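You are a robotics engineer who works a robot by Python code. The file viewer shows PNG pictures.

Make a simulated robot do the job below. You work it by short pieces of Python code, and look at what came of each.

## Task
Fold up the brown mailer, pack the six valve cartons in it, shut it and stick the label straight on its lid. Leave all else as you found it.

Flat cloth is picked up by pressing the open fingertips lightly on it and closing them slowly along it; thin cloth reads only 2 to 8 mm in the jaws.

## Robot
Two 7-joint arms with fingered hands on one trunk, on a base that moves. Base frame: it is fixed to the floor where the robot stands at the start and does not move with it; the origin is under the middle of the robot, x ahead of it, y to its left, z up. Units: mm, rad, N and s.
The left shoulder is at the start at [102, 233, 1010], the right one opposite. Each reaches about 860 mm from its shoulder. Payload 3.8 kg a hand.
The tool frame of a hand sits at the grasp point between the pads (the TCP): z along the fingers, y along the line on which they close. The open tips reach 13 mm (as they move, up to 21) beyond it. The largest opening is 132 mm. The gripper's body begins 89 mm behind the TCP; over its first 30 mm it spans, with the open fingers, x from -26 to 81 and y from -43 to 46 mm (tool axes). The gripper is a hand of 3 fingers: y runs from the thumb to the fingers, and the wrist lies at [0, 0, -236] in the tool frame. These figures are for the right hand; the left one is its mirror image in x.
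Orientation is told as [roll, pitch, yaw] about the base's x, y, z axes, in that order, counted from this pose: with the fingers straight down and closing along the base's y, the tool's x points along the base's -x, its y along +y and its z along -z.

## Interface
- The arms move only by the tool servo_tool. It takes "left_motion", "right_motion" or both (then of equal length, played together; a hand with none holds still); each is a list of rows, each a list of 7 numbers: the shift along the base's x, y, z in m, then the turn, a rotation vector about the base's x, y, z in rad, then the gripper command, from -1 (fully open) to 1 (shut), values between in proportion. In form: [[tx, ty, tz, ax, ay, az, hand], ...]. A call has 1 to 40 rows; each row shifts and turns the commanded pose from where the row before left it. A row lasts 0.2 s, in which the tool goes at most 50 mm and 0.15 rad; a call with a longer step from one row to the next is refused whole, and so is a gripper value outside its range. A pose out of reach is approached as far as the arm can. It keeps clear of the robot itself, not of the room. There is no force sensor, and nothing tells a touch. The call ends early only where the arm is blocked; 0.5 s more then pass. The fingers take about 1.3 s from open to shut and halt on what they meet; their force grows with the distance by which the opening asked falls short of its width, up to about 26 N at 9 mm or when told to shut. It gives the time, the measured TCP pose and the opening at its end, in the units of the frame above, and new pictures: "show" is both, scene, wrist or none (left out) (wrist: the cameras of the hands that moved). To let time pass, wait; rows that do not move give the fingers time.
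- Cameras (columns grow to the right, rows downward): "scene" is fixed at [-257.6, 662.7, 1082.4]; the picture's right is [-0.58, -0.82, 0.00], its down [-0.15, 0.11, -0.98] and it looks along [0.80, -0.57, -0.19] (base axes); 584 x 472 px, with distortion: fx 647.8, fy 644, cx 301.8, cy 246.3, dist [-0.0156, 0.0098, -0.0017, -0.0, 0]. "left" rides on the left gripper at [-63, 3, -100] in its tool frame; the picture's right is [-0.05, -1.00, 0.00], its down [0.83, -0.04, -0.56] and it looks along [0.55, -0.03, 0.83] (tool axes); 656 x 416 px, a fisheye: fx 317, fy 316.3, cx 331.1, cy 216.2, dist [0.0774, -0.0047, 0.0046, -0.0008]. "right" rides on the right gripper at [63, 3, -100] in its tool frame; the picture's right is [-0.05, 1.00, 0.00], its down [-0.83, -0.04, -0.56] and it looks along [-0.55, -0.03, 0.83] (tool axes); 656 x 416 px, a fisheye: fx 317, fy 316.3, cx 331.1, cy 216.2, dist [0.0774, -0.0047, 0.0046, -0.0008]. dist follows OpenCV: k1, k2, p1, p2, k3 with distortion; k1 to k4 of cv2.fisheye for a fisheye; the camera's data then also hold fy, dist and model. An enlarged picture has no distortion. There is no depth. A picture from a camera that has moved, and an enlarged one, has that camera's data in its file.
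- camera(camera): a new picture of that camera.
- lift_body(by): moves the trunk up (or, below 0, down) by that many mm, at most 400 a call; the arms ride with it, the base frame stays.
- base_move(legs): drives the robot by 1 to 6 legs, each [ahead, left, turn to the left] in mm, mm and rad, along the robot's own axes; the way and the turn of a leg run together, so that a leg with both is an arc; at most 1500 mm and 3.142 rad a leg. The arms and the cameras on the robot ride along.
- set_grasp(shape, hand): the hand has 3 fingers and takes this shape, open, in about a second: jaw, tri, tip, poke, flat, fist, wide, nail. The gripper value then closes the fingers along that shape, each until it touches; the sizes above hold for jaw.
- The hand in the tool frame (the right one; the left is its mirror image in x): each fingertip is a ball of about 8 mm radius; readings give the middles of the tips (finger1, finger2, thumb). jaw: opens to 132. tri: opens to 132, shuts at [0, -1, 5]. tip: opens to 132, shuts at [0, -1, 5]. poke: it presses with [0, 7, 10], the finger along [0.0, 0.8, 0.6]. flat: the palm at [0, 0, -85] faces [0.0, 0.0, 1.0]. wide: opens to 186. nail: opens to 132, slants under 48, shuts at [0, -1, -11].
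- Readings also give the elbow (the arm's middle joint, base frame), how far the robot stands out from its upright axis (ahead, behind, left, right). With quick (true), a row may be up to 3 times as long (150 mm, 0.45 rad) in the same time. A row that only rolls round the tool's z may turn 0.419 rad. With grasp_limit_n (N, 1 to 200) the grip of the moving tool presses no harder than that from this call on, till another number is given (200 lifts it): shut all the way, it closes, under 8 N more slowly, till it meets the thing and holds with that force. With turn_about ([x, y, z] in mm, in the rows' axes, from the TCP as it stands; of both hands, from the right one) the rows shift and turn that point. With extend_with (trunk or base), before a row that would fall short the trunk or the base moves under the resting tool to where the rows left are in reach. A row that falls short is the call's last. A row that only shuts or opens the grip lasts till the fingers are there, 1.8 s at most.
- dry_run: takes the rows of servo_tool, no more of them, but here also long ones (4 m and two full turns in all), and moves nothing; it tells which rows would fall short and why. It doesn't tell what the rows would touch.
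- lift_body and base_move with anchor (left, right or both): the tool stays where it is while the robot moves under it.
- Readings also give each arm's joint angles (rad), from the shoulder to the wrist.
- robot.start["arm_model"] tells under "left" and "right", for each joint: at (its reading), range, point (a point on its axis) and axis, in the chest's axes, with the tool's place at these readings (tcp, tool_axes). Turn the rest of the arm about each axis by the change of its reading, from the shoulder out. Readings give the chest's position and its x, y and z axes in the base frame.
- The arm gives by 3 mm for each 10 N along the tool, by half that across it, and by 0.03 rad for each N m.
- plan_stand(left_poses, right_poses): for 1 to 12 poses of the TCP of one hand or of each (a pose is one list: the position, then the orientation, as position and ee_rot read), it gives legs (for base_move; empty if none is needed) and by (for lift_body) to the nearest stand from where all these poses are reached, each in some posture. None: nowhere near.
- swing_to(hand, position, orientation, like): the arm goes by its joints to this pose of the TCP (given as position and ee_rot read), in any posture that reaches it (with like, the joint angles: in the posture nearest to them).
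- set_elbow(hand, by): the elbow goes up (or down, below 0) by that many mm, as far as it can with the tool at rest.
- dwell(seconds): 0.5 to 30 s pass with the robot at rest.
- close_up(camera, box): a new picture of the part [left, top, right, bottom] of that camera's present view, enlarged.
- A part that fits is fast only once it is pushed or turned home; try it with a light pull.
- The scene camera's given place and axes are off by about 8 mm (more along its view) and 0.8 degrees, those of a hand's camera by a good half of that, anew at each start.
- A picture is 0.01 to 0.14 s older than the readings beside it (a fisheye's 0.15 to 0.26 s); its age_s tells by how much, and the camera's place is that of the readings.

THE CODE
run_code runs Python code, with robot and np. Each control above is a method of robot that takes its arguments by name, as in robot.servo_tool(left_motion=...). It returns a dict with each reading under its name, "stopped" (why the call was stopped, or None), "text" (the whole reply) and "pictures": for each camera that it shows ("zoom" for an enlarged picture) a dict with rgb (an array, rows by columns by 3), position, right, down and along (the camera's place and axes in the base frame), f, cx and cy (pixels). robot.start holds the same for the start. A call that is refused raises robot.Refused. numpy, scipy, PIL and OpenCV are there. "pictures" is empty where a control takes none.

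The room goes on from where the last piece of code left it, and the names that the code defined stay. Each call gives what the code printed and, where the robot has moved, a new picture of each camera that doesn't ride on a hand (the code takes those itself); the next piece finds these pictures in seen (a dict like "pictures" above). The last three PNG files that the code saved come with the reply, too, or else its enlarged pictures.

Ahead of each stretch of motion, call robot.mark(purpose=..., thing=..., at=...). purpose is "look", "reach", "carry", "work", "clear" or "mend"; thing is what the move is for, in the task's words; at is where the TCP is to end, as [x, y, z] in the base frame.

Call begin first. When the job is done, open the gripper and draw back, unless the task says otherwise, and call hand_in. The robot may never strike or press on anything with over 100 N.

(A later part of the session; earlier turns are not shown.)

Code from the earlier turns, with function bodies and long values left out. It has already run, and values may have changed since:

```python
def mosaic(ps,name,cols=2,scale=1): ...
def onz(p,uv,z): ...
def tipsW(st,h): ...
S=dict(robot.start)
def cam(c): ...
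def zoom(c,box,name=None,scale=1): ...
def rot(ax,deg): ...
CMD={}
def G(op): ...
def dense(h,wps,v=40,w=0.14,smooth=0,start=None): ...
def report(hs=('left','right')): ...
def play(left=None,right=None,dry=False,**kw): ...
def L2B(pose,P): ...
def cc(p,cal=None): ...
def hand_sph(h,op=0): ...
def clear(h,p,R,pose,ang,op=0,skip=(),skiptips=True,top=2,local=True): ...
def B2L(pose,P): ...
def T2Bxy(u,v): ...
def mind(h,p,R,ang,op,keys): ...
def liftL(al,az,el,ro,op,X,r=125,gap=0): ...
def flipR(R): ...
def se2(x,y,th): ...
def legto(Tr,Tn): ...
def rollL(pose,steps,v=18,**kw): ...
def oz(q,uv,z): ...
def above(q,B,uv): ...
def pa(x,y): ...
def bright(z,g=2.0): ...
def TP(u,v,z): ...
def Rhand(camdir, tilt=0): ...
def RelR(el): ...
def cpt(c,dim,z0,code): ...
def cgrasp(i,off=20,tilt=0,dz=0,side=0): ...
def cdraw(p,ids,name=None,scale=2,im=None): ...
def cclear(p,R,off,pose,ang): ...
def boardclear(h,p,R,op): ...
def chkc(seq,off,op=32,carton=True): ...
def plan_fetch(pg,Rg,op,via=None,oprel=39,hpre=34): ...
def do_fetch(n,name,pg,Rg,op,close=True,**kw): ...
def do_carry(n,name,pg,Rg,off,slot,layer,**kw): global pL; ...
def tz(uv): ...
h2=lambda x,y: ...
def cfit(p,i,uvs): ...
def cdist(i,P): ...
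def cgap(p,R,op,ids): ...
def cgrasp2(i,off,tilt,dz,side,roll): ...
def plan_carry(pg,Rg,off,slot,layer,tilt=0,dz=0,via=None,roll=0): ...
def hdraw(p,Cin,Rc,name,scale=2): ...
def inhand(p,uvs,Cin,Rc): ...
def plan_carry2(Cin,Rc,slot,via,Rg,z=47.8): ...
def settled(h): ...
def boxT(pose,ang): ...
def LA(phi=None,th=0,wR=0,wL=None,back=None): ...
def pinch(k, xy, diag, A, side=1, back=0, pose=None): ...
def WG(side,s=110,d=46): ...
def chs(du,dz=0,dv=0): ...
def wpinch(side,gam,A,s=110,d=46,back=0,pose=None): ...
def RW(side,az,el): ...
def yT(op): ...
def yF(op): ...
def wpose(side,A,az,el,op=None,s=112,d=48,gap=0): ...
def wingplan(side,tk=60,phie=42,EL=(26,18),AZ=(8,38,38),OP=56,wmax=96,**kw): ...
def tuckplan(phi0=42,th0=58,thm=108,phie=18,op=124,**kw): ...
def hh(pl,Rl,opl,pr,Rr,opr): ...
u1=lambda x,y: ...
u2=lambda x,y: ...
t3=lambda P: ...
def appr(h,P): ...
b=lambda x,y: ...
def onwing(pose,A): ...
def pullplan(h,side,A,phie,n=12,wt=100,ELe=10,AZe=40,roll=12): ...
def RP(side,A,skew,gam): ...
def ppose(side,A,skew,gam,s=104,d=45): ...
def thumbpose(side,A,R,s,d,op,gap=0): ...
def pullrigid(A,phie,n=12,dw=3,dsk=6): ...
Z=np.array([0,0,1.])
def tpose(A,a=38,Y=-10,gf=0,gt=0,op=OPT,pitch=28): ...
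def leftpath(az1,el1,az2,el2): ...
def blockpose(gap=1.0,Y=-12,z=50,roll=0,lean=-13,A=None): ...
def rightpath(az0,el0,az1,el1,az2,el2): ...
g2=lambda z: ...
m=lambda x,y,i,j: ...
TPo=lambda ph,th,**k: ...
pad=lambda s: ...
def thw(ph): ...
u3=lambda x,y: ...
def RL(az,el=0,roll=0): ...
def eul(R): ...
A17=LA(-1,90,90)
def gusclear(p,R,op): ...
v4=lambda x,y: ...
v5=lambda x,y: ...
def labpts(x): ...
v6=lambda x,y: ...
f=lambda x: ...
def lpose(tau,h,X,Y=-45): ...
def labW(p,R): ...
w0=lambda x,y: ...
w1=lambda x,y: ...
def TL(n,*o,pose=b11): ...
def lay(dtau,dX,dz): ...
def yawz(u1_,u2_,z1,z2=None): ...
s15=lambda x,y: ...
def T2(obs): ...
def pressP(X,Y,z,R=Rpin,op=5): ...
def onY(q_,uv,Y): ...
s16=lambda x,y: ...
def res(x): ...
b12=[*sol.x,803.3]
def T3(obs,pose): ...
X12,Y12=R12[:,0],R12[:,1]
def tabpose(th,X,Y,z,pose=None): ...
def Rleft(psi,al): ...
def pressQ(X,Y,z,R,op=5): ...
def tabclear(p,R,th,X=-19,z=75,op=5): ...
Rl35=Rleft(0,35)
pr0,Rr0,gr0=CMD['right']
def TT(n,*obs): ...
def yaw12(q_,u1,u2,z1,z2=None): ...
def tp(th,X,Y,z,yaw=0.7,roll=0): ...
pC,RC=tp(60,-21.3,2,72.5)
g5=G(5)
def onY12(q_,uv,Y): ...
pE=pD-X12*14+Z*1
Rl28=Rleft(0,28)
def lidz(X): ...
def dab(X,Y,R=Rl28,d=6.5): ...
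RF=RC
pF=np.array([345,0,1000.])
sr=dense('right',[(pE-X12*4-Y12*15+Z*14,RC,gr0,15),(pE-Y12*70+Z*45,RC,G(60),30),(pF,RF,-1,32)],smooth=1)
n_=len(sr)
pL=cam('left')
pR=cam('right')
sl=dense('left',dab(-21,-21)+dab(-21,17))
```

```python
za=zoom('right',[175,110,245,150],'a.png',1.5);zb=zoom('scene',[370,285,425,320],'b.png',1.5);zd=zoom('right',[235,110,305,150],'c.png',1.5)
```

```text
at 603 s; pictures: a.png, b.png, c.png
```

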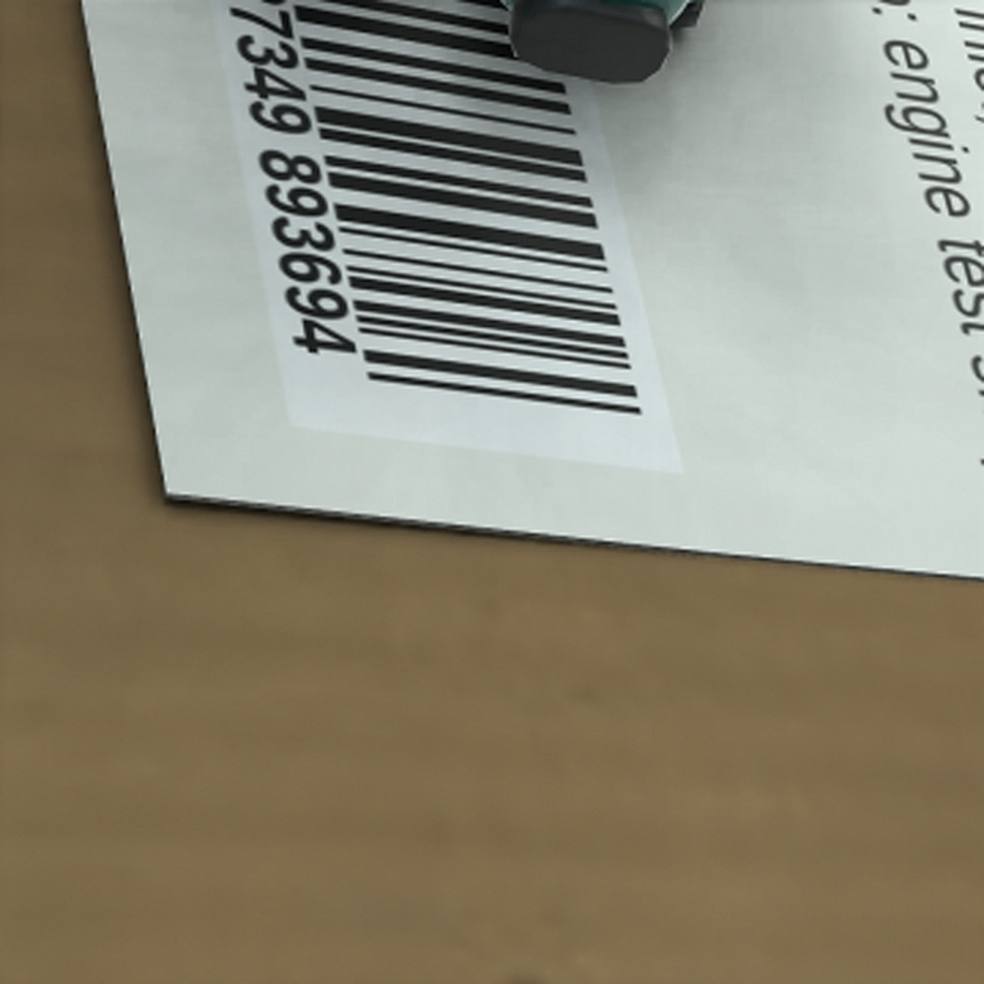

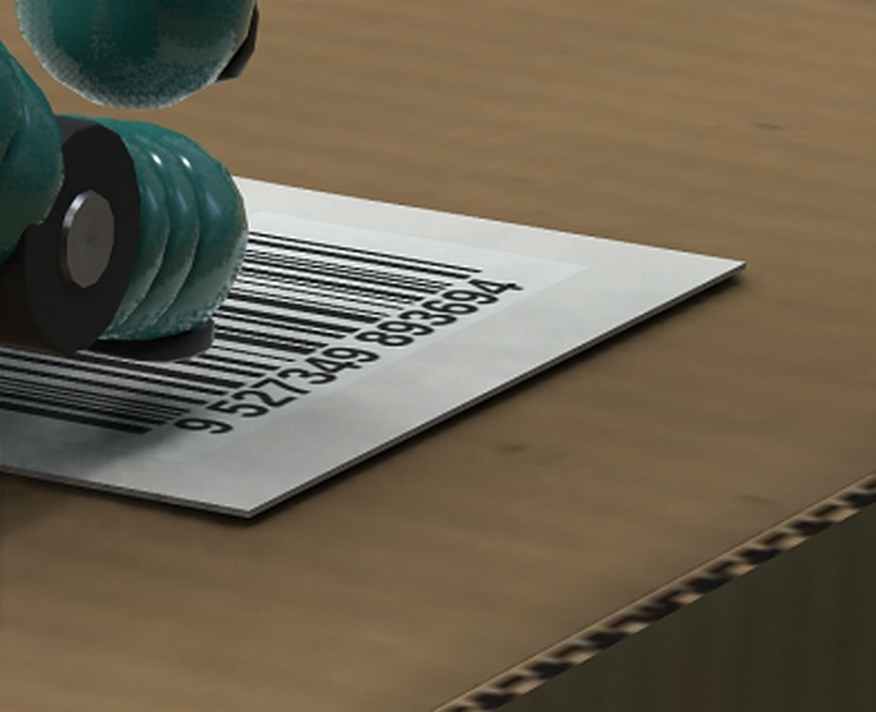

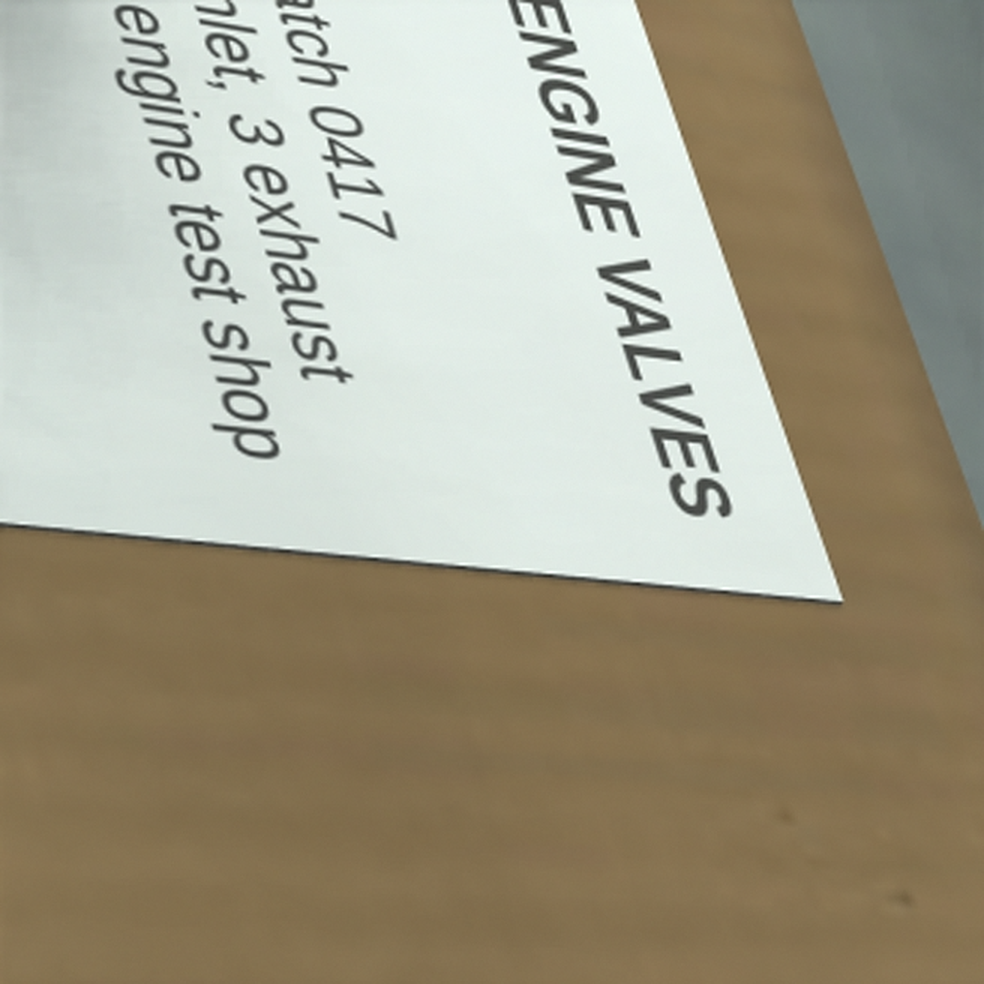

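```python
Rl28n=rot(Y12,-3)@Rl28
print(B2L(b12,pressQ(-34,17,82,Rl28n)+np.array(S['left_fingertips'])@Rl28n.T).round(1))
def dab2(X,Y,R,d=7,n=4):
    z=lidz(X)+8.3
    return [(pressQ(X,Y,z+4,R),R,g5,14),(pressQ(X,Y,z-1,R),R,g5,5),(pressQ(X,Y,z-d,R),R,g5,3)]+[(pressQ(X,Y,z-d,R),R,g5)]*n
sl=dense('left',dab2(-33,17,Rl28n))
robot.mark(purpose="work",thing="label",at=sl[-1][0].round().tolist())
r=play(left=sl);print(B2L(b12,tipsW(S,'left')).round(1))
za=zoom('scene',[370,285,425,320],'a.png',1.5)
sl=dense('left',[(pressQ(-33,17,87,Rl28n),Rl28n,g5,6)]+dab2(-33,-21,Rl28n))
robot.mark(purpose="work",thing="label",at=sl[-1][0].round().tolist())
r=play(left=sl);print(B2L(b12,tipsW(S,'left')).round(1))
zb=zoom('scene',[370,285,425,320],'b.png',1.5);zd=zoom('right',[175,110,245,150],'c.png',1.5)
```

```text
[[-22.2  18.2  80.4]
 [-45.9  18.4  80. ]
 [-34.8  -1.6  92.1]]
left [276.8 182.  891.9] meas-cmd [-1.5 -1.6  5.2] rot [ 0.  -0.1 -0.2] open 3.7 q [ 2.32  0.94 -2.1   1.95 -1.03  0.46 -0.52] elb [  61.  460. 1270.]
t 604.7 stopped: None
[[-22.8  16.   80.2]
 [-47.1  14.3  79.5]
 [-35.8  -2.6  90. ]]
left [289.9 148.1 890.8] meas-cmd [-0.8  0.5  4.1] rot [-0.1 -0.1  0. ] open 4.6 q [ 2.34  0.83 -2.09  1.9  -1.03  0.44 -0.44] elb [  84.  432. 1272.]
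t 607.8 stopped: None
[[-21.5 -20.2  79.1]
 [-45.8 -22.1  78.4]
 [-34.4 -38.9  88.9]]
at 608 s; pictures: scene, a.png, b.png, c.png
```

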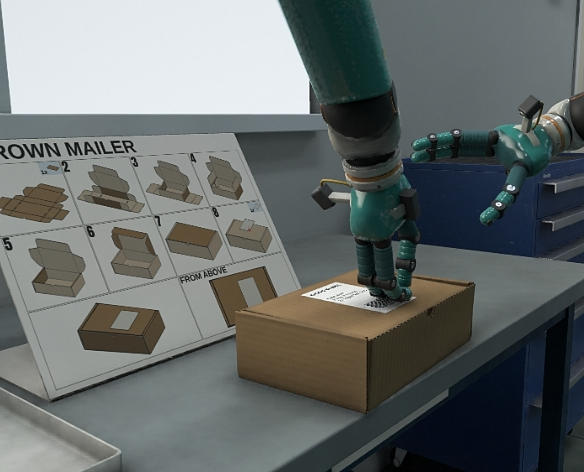

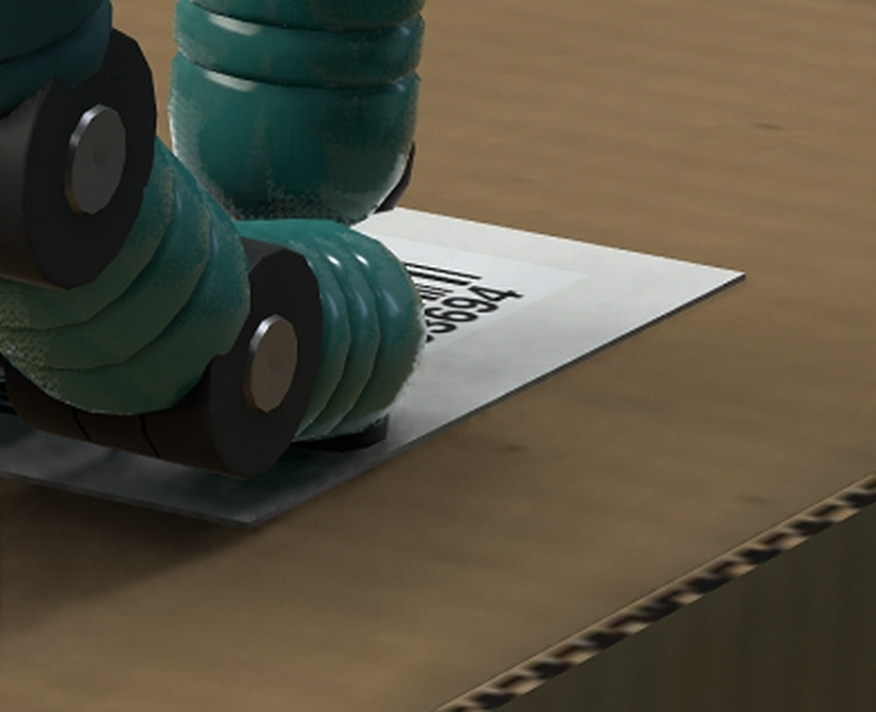

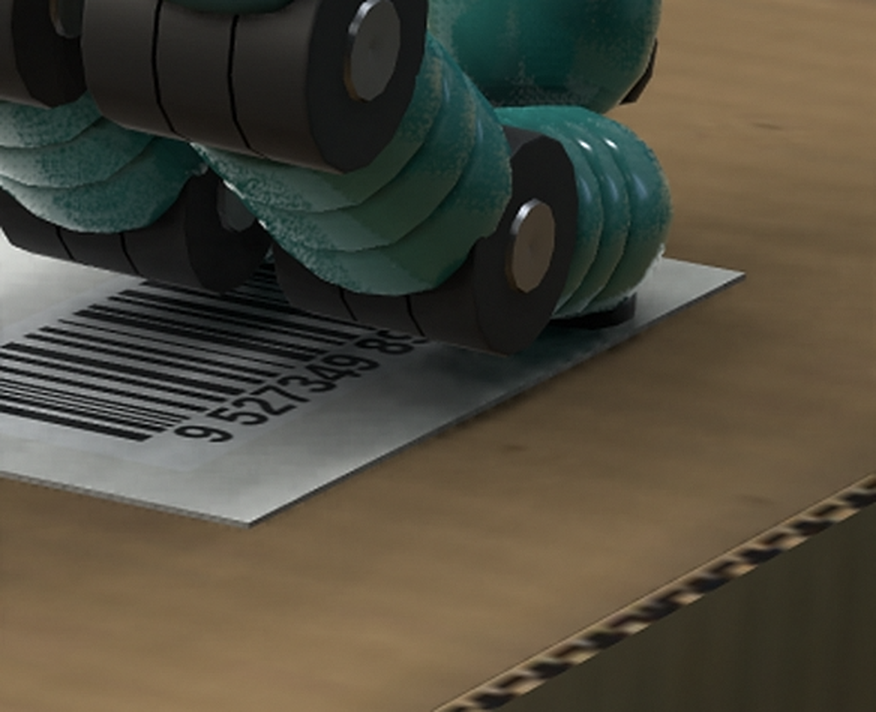

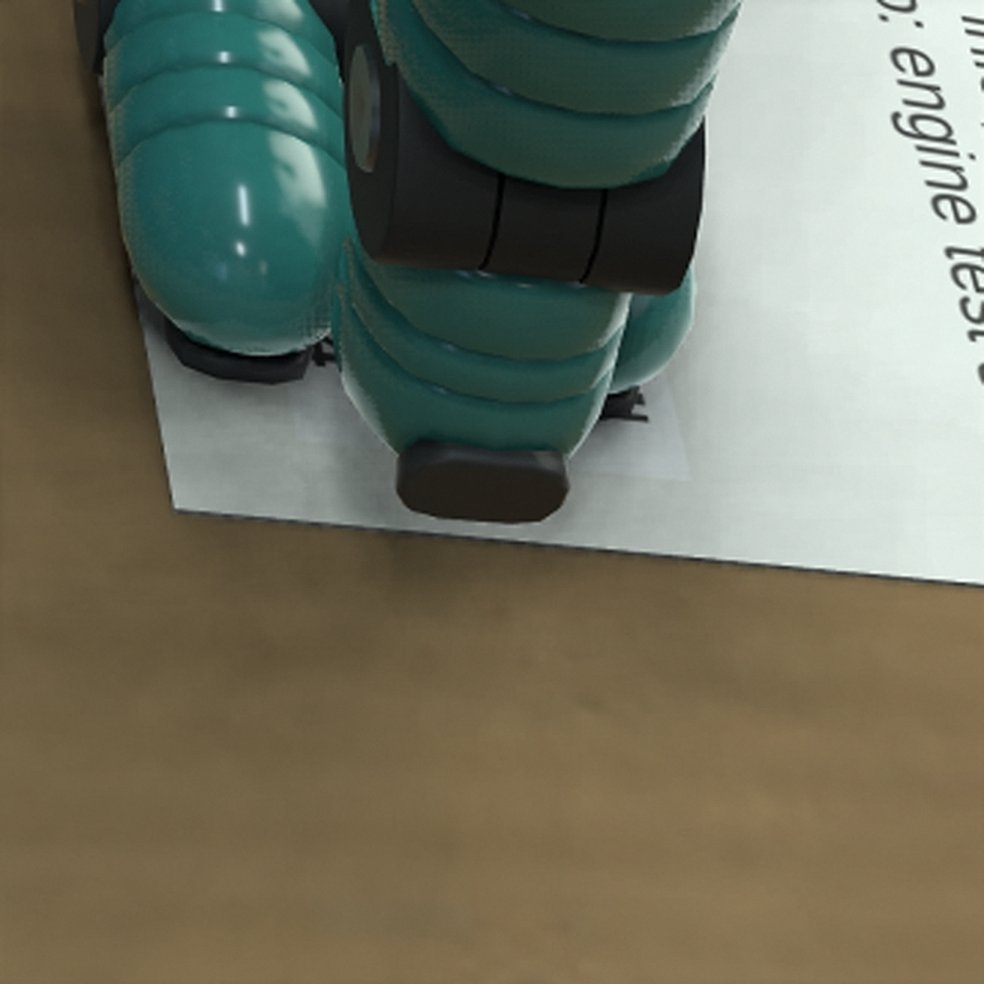

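```python
wl=[(pressQ(-33,-21,88,Rl28n),Rl28n,g5,6),(pressQ(-60,-5,103,Rl28),Rl28,g5,25),(pressQ(-116,25,100,Rl28),Rl28,g5,28)]
sl=dense('left',wl,smooth=1)
for X,z in [(-116,100),(-116,52),(-103,52)]:
    print(clear('left',pressQ(X,25,z,Rl28),Rl28,b12,A17,op=5,local=False,skiptips=False,top=4))
sp=dense('left',[(pressQ(-116,25,52,Rl28),Rl28,g5,25),(pressQ(-80,25,52,Rl28),Rl28,g5,8)],start=sl[-1])
rr=play(left=sl+sp,dry=True)
if 'every row' in rr['text']:
    robot.mark(purpose="clear",thing="label",at=sl[-1][0].round().tolist())
    r=play(left=sl)
    zb=zoom('scene',[365,283,425,320],'b.png',1.5);zd=zoom('right',[165,60,315,160],'c.png',1.4);zLa=zoom('left',[150,0,500,200],'a.png',1.4)
```

```text
[(25, 'front', 'tip1'), (34, 'lid', 'tip1'), (34, 'tuck', 'tip1'), (71, 'inL', 'pip1')]
[(10, 'front', 'dip1+'), (21, 'lid', 'dip1+'), (21, 'tuck', 'dip1+'), (49, 'inL', 'pip1+')]
[(-3, 'front', 'dip1+'), (8, 'lid', 'dip1+'), (8, 'tuck', 'dip1+'), (45, 'inL', 'pip1+')]
15 rows; dry: every row is in reach
left fingertips at the last pose, as now bent (base frame): [[240.0, 185.0, 856.0], [217.0, 177.0, 857.0], [234.0, 164.0, 867.0]]
left [196.5 164.7 913.6] meas-cmd [-1.2  0.4  1.6] rot [0.1 0.1 0. ] open 4.5 q [ 2.54  1.   -2.22  2.24 -1.1   0.37 -0.3 ] elb [  31.  458. 1313.]
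t 610.0 stopped: None
at 610 s; pictures: scene, b.png, c.png, a.png
```

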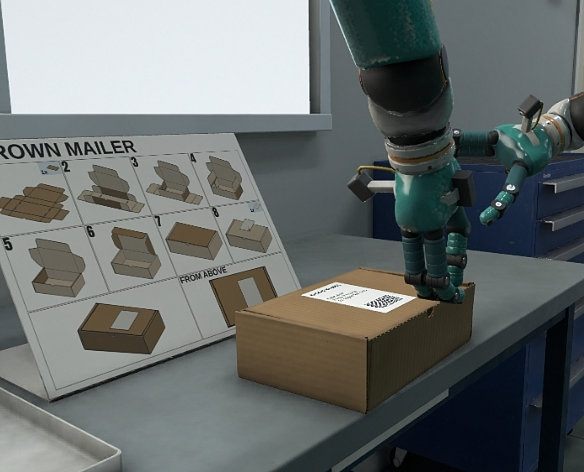

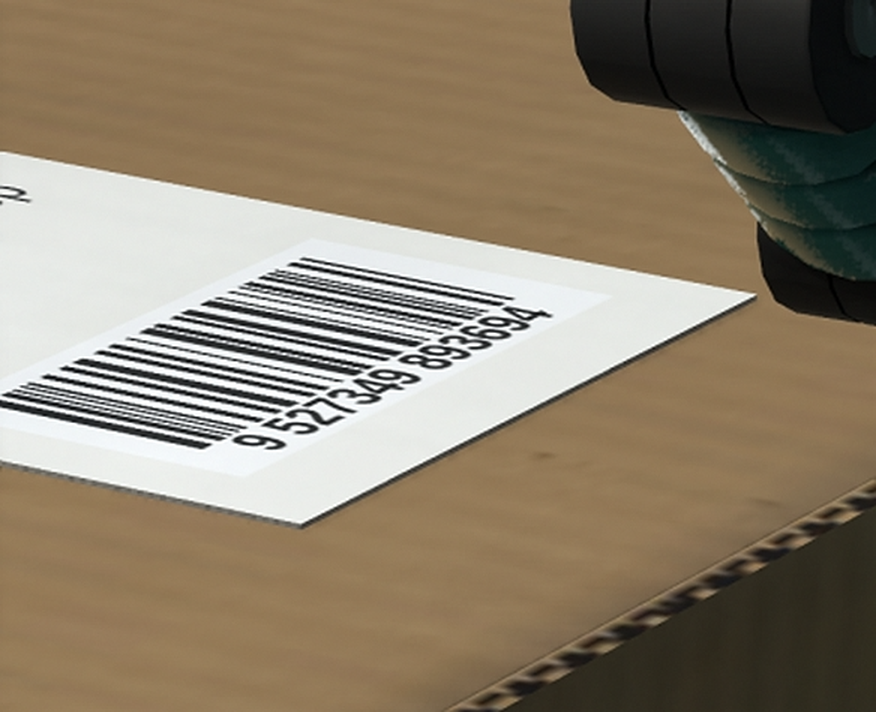

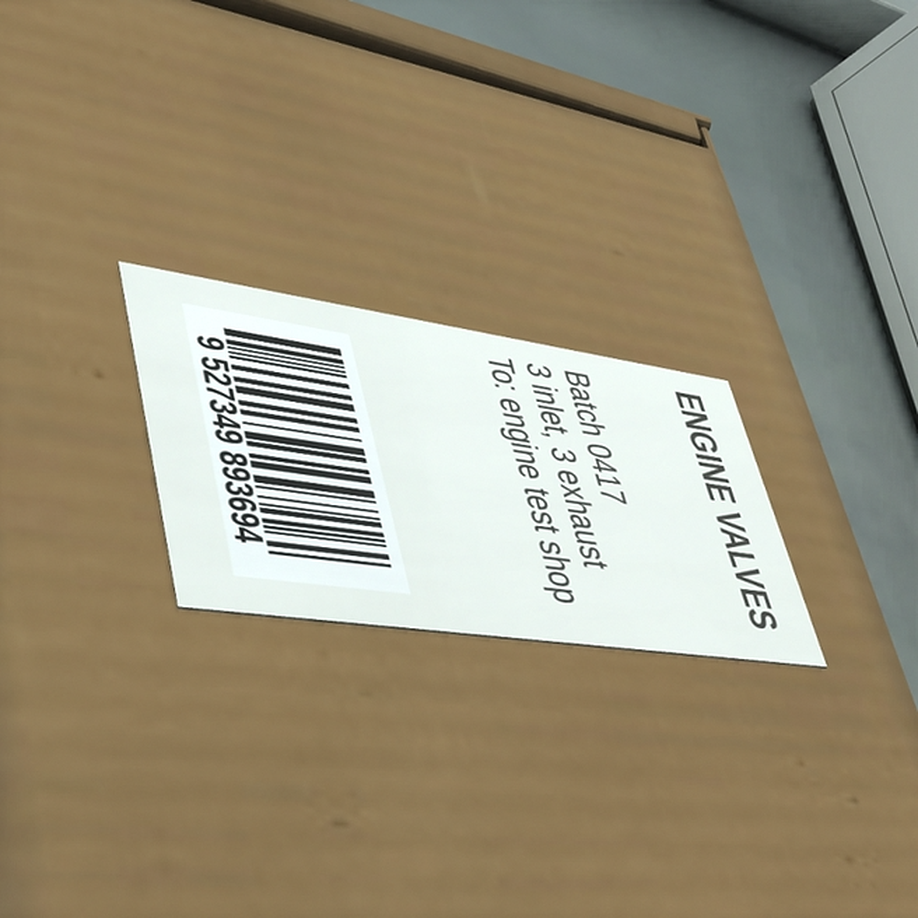

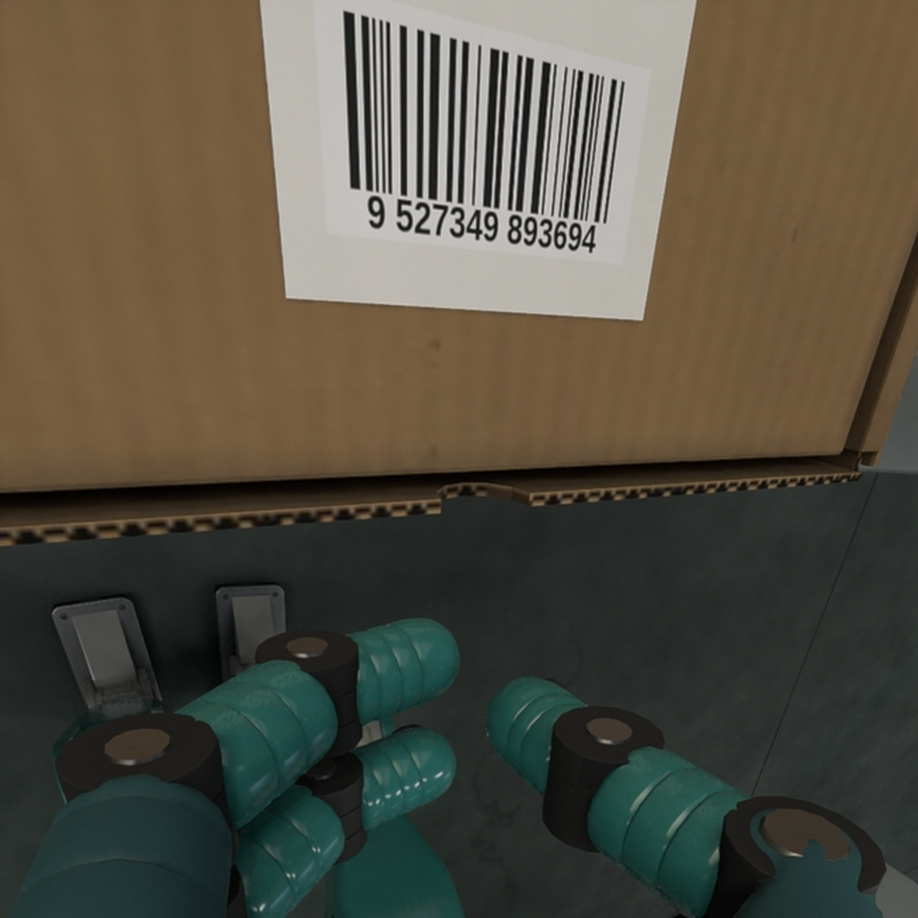

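```python
q=cc(zd)
C={k:B2L(b12,onz(q,w0(*uv),803.3+z)[0]) for k,uv,z in [('nL',(118,261),73.4),('nR',(177,607),73.4),('fL',(728,380),75.8),('fR',(828,667),75.8)]}
print({k:v.round(1).tolist() for k,v in C.items()})
print('long edges',[np.degrees(np.arctan2(*(C[a]-C[b])[[1,0]])).round(2) for a,b in (('fL','nL'),('fR','nR'))])
ql=cc(zLa);yaw12(ql,w0(286,297),w0(643,321),73.4);yaw12(ql,w0(5,492),w0(840,455),72.6)
e1=zoom('scene',[297,280,347,315]);e2=zoom('scene',[340,285,390,320])
mosaic([e1,e2],'a.png',1,1.3)
e3=zoom('right',[190,118,246,146]);e4=zoom('right',[244,118,300,146])
mosaic([e3['rgb'][220:440],e4['rgb'][220:440]],'b.png',1,1.5)
```

```text
{'nL': [-53.1, 34.9, 73.4], 'nR': [-52.9, -41.3, 73.4], 'fL': [61.6, 36.8, 75.8], 'fR': [61.8, -40.1, 75.8]}
long edges [np.float64(0.94), np.float64(0.63)]
[-51.4  36.4  73.4] [-51.4 -38.9  73.4] yaw 0.01 len 75.3
[-79.2  83.6  72.6] [ -79.9 -119.7   72.6] yaw -0.22 len 203.3
at 610 s; pictures: a.png, b.png
```

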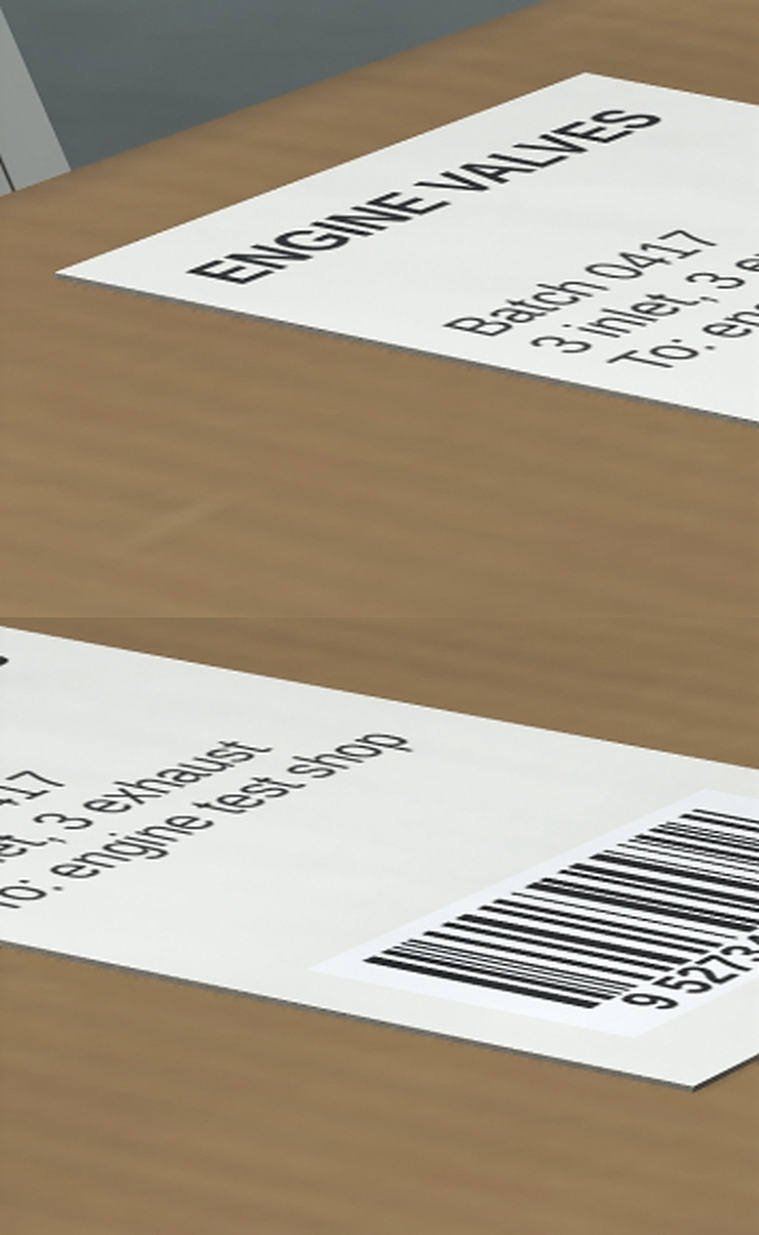

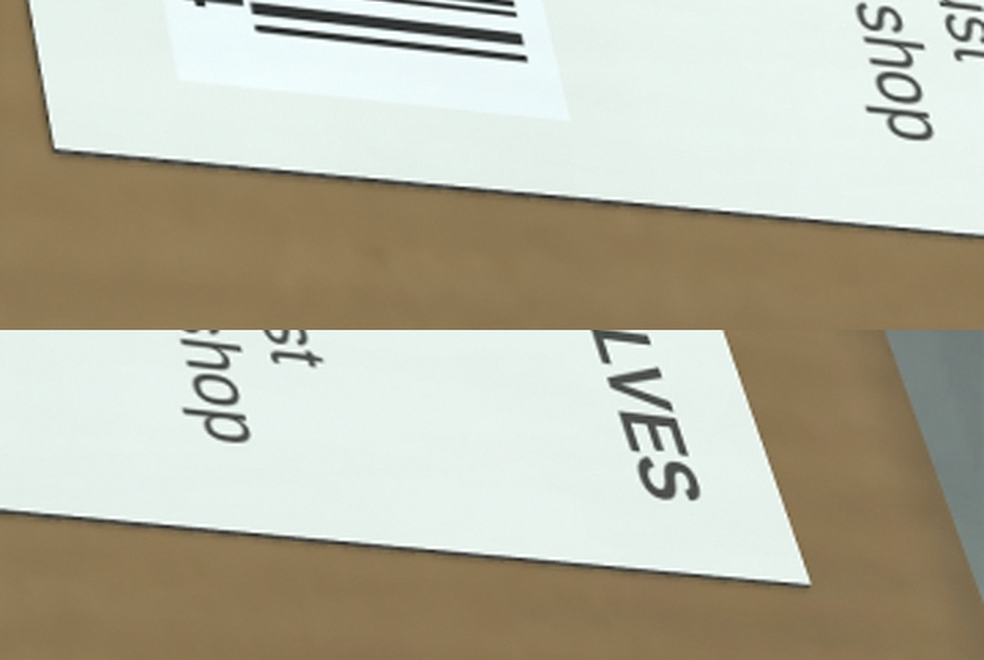

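```python
ft=np.array(S['right_fingertips']);print(ft)
def padP(X,Y,z,R): return L2B(b12,[X,Y,z])-R@ft[1]
for a,b in [(0,0),(0,-10),(-10,-10),(-10,-20),(-15,-15),(-20,-20),(-20,-30)]:
    R=rot(Y12,a)@rot(X12,b)@RC;p=padP(-35,12,81.5,R)
    s,names=hand_sph('right',132);C=B2L(b12,s[:,:3]@R.T+p)
    print(a,b,'down in tool',(R.T@-Z).round(2),'tcp',B2L(b12,p).round(0),'thumb',C[2].round(0),'f1',C[0].round(0),clear('right',p,R,b12,A17,op=132,local=False,skiptips=True,top=3))
```

```text
[[ 11.8  73.9   5.1]
 [-12.5  74.3   4.9]
 [  0.5 -75.2   3.9]]
0 0 down in tool [-0.76 -0.54  0.35] tcp [-101.   35.   53.] thumb [-158.   59.   10.] f1 [-43.  26. 100.] [(6, 'lid', 'dip2'), (7, 'front', 'pip2+'), (11, 'tuck', 'dip2+')]
0 -10 down in tool [-0.66 -0.58  0.48] tcp [-101.   30.   49.] thumb [-158.   46.    3.] f1 [-43.  29.  97.] [(8, 'lid', 'dip2'), (14, 'front', 'pip2+'), (16, 'tuck', 'dip2+')]
-10 -10 down in tool [-0.59 -0.71  0.39] tcp [-94.  30.  38.] thumb [-143.   46.  -17.] f1 [-46.  29.  96.] [(6, 'front', 'pip2+'), (6, 'lid', 'dip2'), (10, 'tuck', 'dip2+')]
-10 -20 down in tool [-0.46 -0.73  0.5 ] tcp [-94.  24.  35.] thumb [-142.   32.  -21.] f1 [-45.  31.  93.] [(8, 'lid', 'dip2'), (12, 'front', 'pip2+'), (14, 'tuck', 'dip2+')]
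-15 -15 down in tool [-0.49 -0.78  0.39] tcp [-90.  27.  32.] thumb [-133.   39.  -28.] f1 [-47.  30.  93.] [(5, 'front', 'pip2+'), (6, 'lid', 'dip2'), (9, 'tuck', 'dip2+')]
-20 -20 down in tool [-0.38 -0.84  0.39] tcp [-85.  24.  26.] thumb [-123.   32.  -38.] f1 [-47.  31.  91.] [(4, 'front', 'pip2+'), (5, 'lid', 'dip2'), (8, 'tuck', 'dip2+')]
-20 -30 down in tool [-0.25 -0.84  0.48] tcp [-84.  18.  25.] thumb [-122.   17.  -40.] f1 [-46.  33.  87.] [(7, 'lid', 'dip2'), (10, 'front', 'pip2+'), (12, 'tuck', 'dip2+')]
at 610 s; pictures: none, as the robot has not moved
```

```python
RT=rot(Y12,-4)@rot(X12,-10)@RC
pl0=CMD['left'][0];pLF=L2B(b12,[10,190,200])
sl=dense('left',[(pl0+Z*30+Y12*15,Rl28,g5,30),(L2B(b12,[-60,120,185]),Rl28,G(70),45),(pLF,Rl28,-1,40)],smooth=1)
pr0=CMD['right'][0];print(B2L(b12,pr0))
sr=dense('right',[(padP(-15,-90,175,RT),RT,-1,35),(padP(-37,-5,112,RT),RT,-1,32),(padP(-37,12,92,RT),RT,-1,14),(padP(-37,12,85,RT),RT,-1,4)],smooth=1)
n_=max(len(sl),len(sr));print(len(sl),len(sr),[hh(*sl[min(i,len(sl)-1)][:2],(1-sl[min(i,len(sl)-1)][2])*66,*sr[min(i,len(sr)-1)][:2],132) for i in range(n_)])
print([clear('right',s[0],s[1],b12,A17,op=132,local=False,skiptips=False,top=1)[0] for s in sr])
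print([clear('left',s[0],s[1],b12,A17,op=(1-s[2])*66,local=False,skiptips=False,top=1)[0][0] for s in sl],boardclear('left',pLF,Rl28,132))
print(clear('right',padP(-15,12,80,RT),RT,b12,A17,op=132,local=False,top=4))
play(left=sl,right=sr+dense('right',[(padP(-37,12,79,RT),RT,-1),(padP(-15,12,79,RT),RT,-1)],start=sr[-1]),dry=True)
```

```text
[ -30.019 -185.034  196.7  ]
8 12 [130, 121, 122, 131, 121, 120, 129, 148, 148, 150, 153, 156]
[(55, 'outR', 'tipT'), (45, 'front', 'tipT'), (39, 'front', 'tipT'), (40, 'front', 'tipT'), (45, 'front', 'tipT'), (51, 'front', 'tipT'), (47, 'lid', 'tip2'), (33, 'lid', 'tip2'), (21, 'lid', 'tip2'), (13, 'lid', 'tip2'), (8, 'lid', 'tip2'), (4, 'lid', 'tip2')]
[38, 50, 58, 67, 78, 95, 116, 141] (209, 'cam')
[(5, 'lid', 'dip2'), (7, 'front', 'pip2+'), (10, 'tuck', 'pip2+'), (43, 'table', 'tipT')]
14 rows; dry: every row is in reach
left fingertips at the last pose, as now bent (base frame): [[269.0, 377.0, 994.0], [246.0, 370.0, 995.0], [263.0, 356.0, 1006.0]]
right fingertips at the last pose, as now bent (base frame): [[281.0, 203.0, 897.0], [295.0, 190.0, 881.0], [173.0, 184.0, 795.0]]
at 610 s; pictures: scene
```

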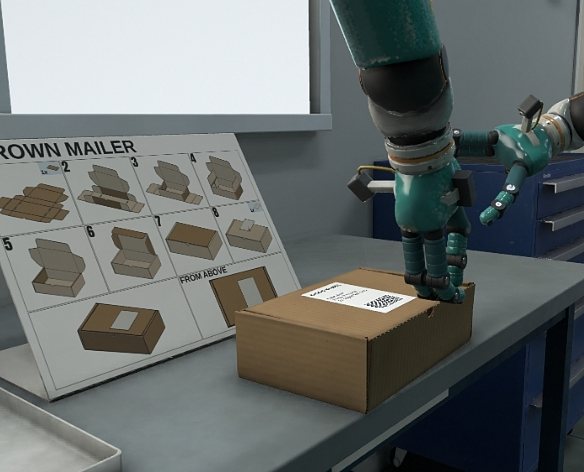

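```python
sr2=sr+dense('right',[(padP(-37,12,79,RT),RT,-1,2)],start=sr[-1])
robot.mark(purpose="reach",thing="label",at=sr2[-1][0].round().tolist())
r=play(left=sl,right=sr2)
print(B2L(b12,tipsW(S,'right')).round(1),S['right_fingertips'])
zS=zoom('scene',[290,245,470,355],'c.png',1.5);pL=cam('left');pR=cam('right');mosaic([pL,pR],'a.png',1,1.0)
```

```text
left [675.3 864.7 -63.1] meas-cmd [  414.2   497.  -1066.4] rot [ 74.  121.4  85.7] open 131.1 q [ 2.4   1.41 -2.02  1.76 -0.73  1.06 -1.05] elb [ -64.  546. 1272.]
right [ 506.   711.9 -164.7] meas-cmd [  297.2   531.5 -1009.9] rot [ 74.1 121.3  85.5] open 131.7 q [ 0.42  0.39 -0.53  2.37  0.43 -1.05  0.76] elb [  42. -264.  805.]
t 615.9 stopped: None
[[ -46.    27.1   93.8]
 [ -36.3   11.2   79.5]
 [-154.4   44.7   -7.7]] [[11.8, 73.9, 5.1], [-11.7, 74.9, 5.3], [0.5, -75.2, 3.9]]
at 616 s; pictures: scene, c.png, a.png
```

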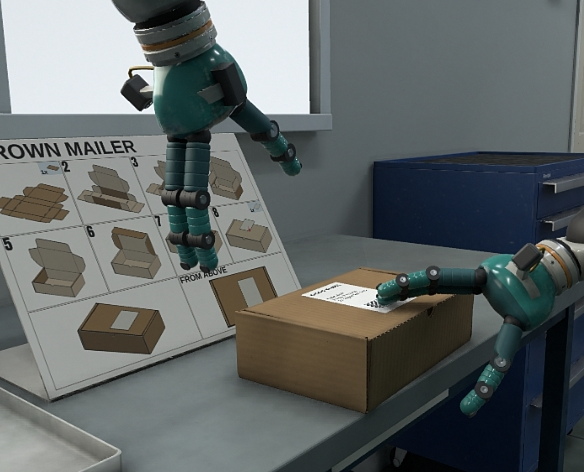

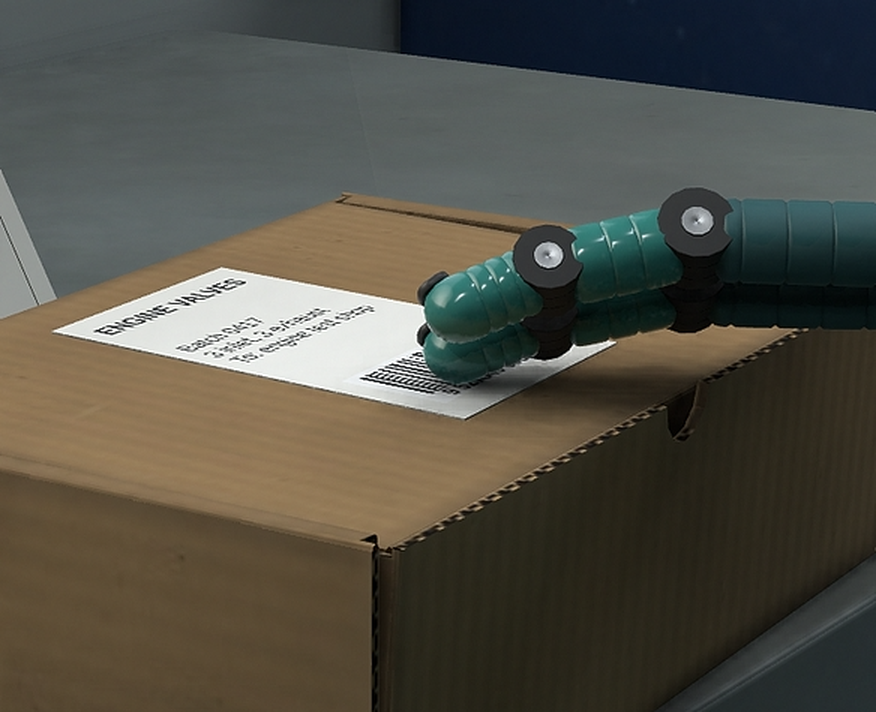

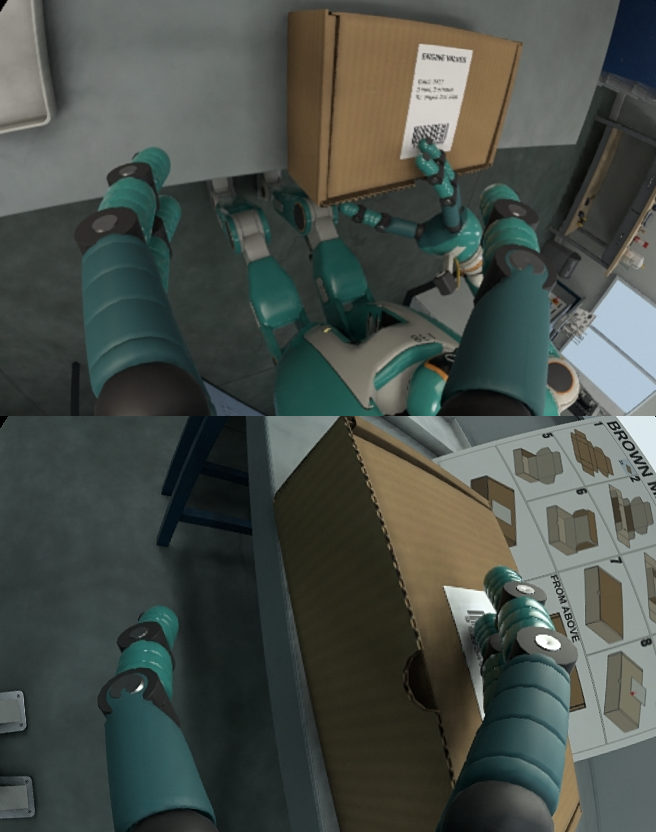

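```python
RP=RT.copy();RT=np.eye(3);report()
zL0=zoom('left',[385,25,500,175])
sr=dense('right',[(padP(-37,12,76,RP),RP,-1,1.5),(padP(-28,12,76,RP),RP,-1,3)])
robot.mark(purpose="work",thing="label",at=sr[-1][0].round().tolist())
r=play(right=sr)
print(B2L(b12,tipsW(S,'right')).round(1),S['right_fingertips'])
zS1=zoom('scene',[290,245,470,355],'c.png',1.5);zL1=zoom('left',[385,25,500,175]);mosaic([zL0,zL1],'a.png',2,1.0)
```

```text
left [ 257.6  365.7 1003.8] meas-cmd [-3.4 -2.   0.5] rot [ 0.1  0.1 -0.1] open 131.1 q [ 2.4   1.41 -2.02  1.76 -0.73  1.06 -1.05] elb [ -64.  546. 1272.]
right [209.6 179.2 844.9] meas-cmd [ 0.9 -1.2 -0.3] rot [ 0.1 -0.1 -0.1] open 131.7 q [ 0.42  0.39 -0.53  2.37  0.43 -1.05  0.76] elb [  42. -264.  805.]
t 615.9 stopped: None
right [217.5 181.7 843.2] meas-cmd [ 0.3 -1.6  1. ] rot [ 0.3 -0.5 -0.1] open 131.7 q [ 0.44  0.39 -0.52  2.34  0.44 -1.03  0.74] elb [  49. -263.  805.]
t 617.2 stopped: None
[[ -38.2   26.9   92.5]
 [ -28.3   10.9   78.3]
 [-145.8   44.6   -9.8]] [[11.8, 73.9, 5.1], [-11.7, 74.9, 5.3], [0.5, -75.2, 3.9]]
at 617 s; pictures: scene, c.png, a.png
```

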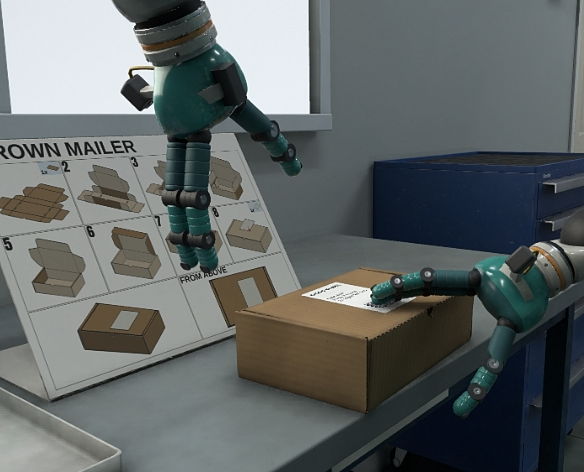

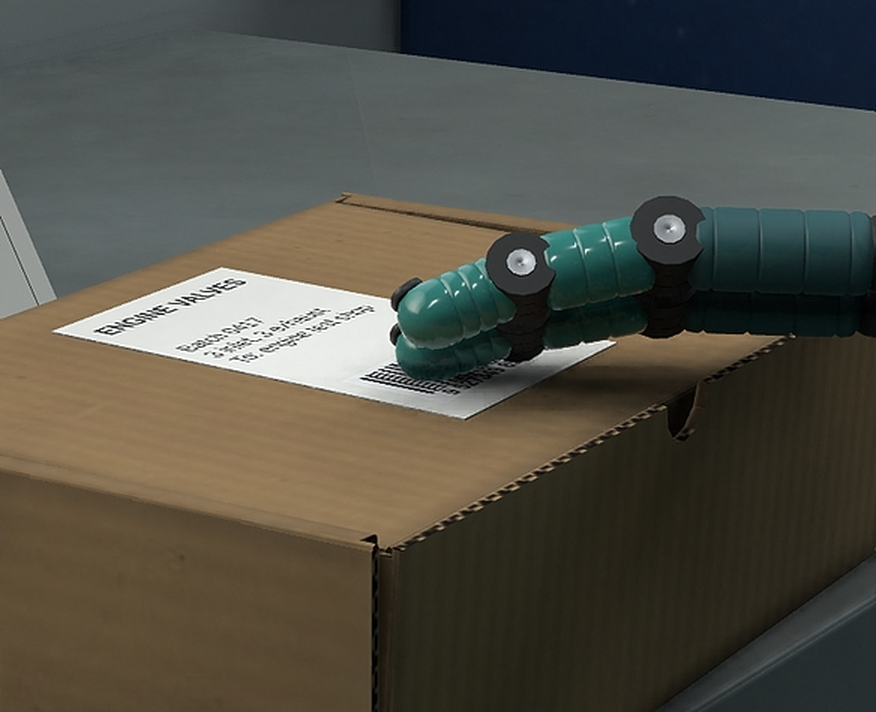

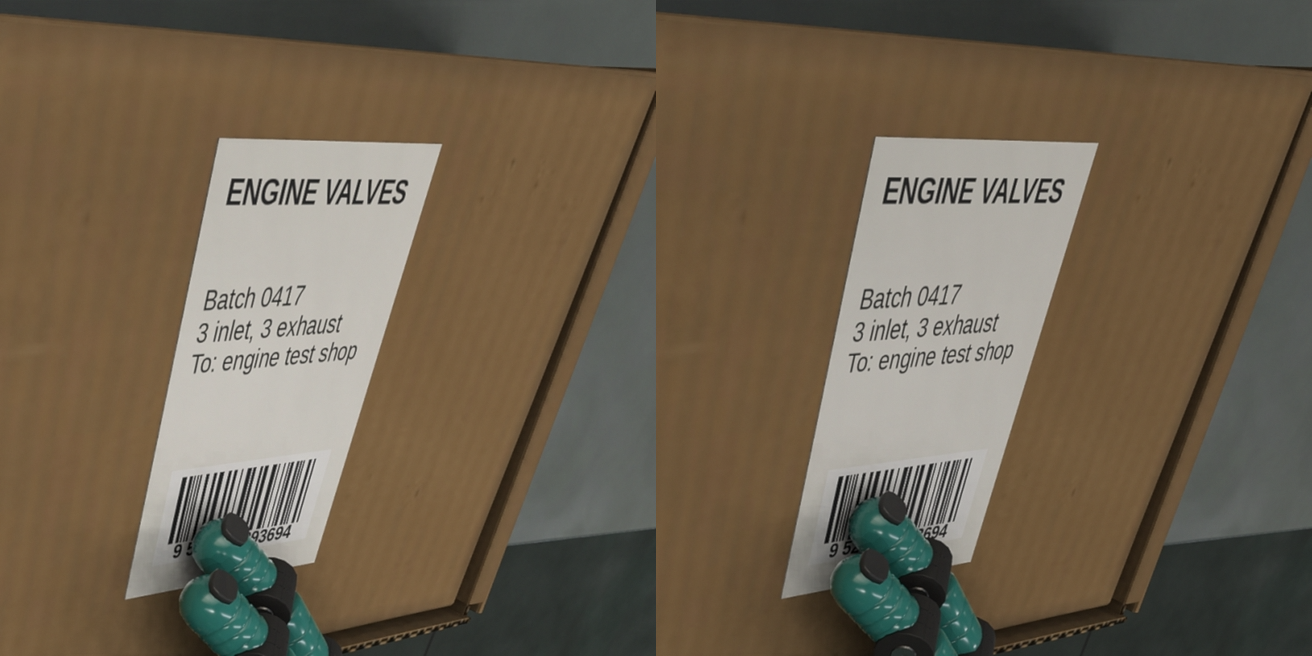

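```python
print(clear('right',padP(-8,12,77.5,RP),RP,b12,A17,op=132,local=False,top=4))
sr=dense('right',[(padP(-28,12,73,RP),RP,-1,1.5),(padP(-8,12,73,RP),RP,-1,4)])
robot.mark(purpose="mend",thing="brown mailer",at=sr[-1][0].round().tolist())
r=play(right=sr)
print(B2L(b12,tipsW(S,'right')).round(1),S['right_fingertips'])
zS1=zoom('scene',[220,235,500,430],'c.png',1.6);zL2=zoom('left',[385,25,500,175]);mosaic([zL1,zL2],'a.png',2,1.0)
```

```text
[(3, 'front', 'pip2+'), (3, 'lid', 'dip2'), (7, 'tuck', 'pip2+'), (36, 'table', 'tipT')]
right [236.7 189.4 842.4] meas-cmd [ 0.5 -0.4  3.2] rot [ 0.5 -1.  -0. ] open 131.5 q [ 0.48  0.39 -0.51  2.29  0.48 -1.01  0.73] elb [  63. -255.  808.]
t 619.0 stopped: None
[[ -18.    28.    92.2]
 [  -8.3   11.4   77.2]
 [-124.7   45.5  -11. ]] [[11.8, 73.9, 5.1], [-12.5, 74.2, 5.0], [0.5, -75.2, 3.9]]
at 619 s; pictures: scene, c.png, a.png
```

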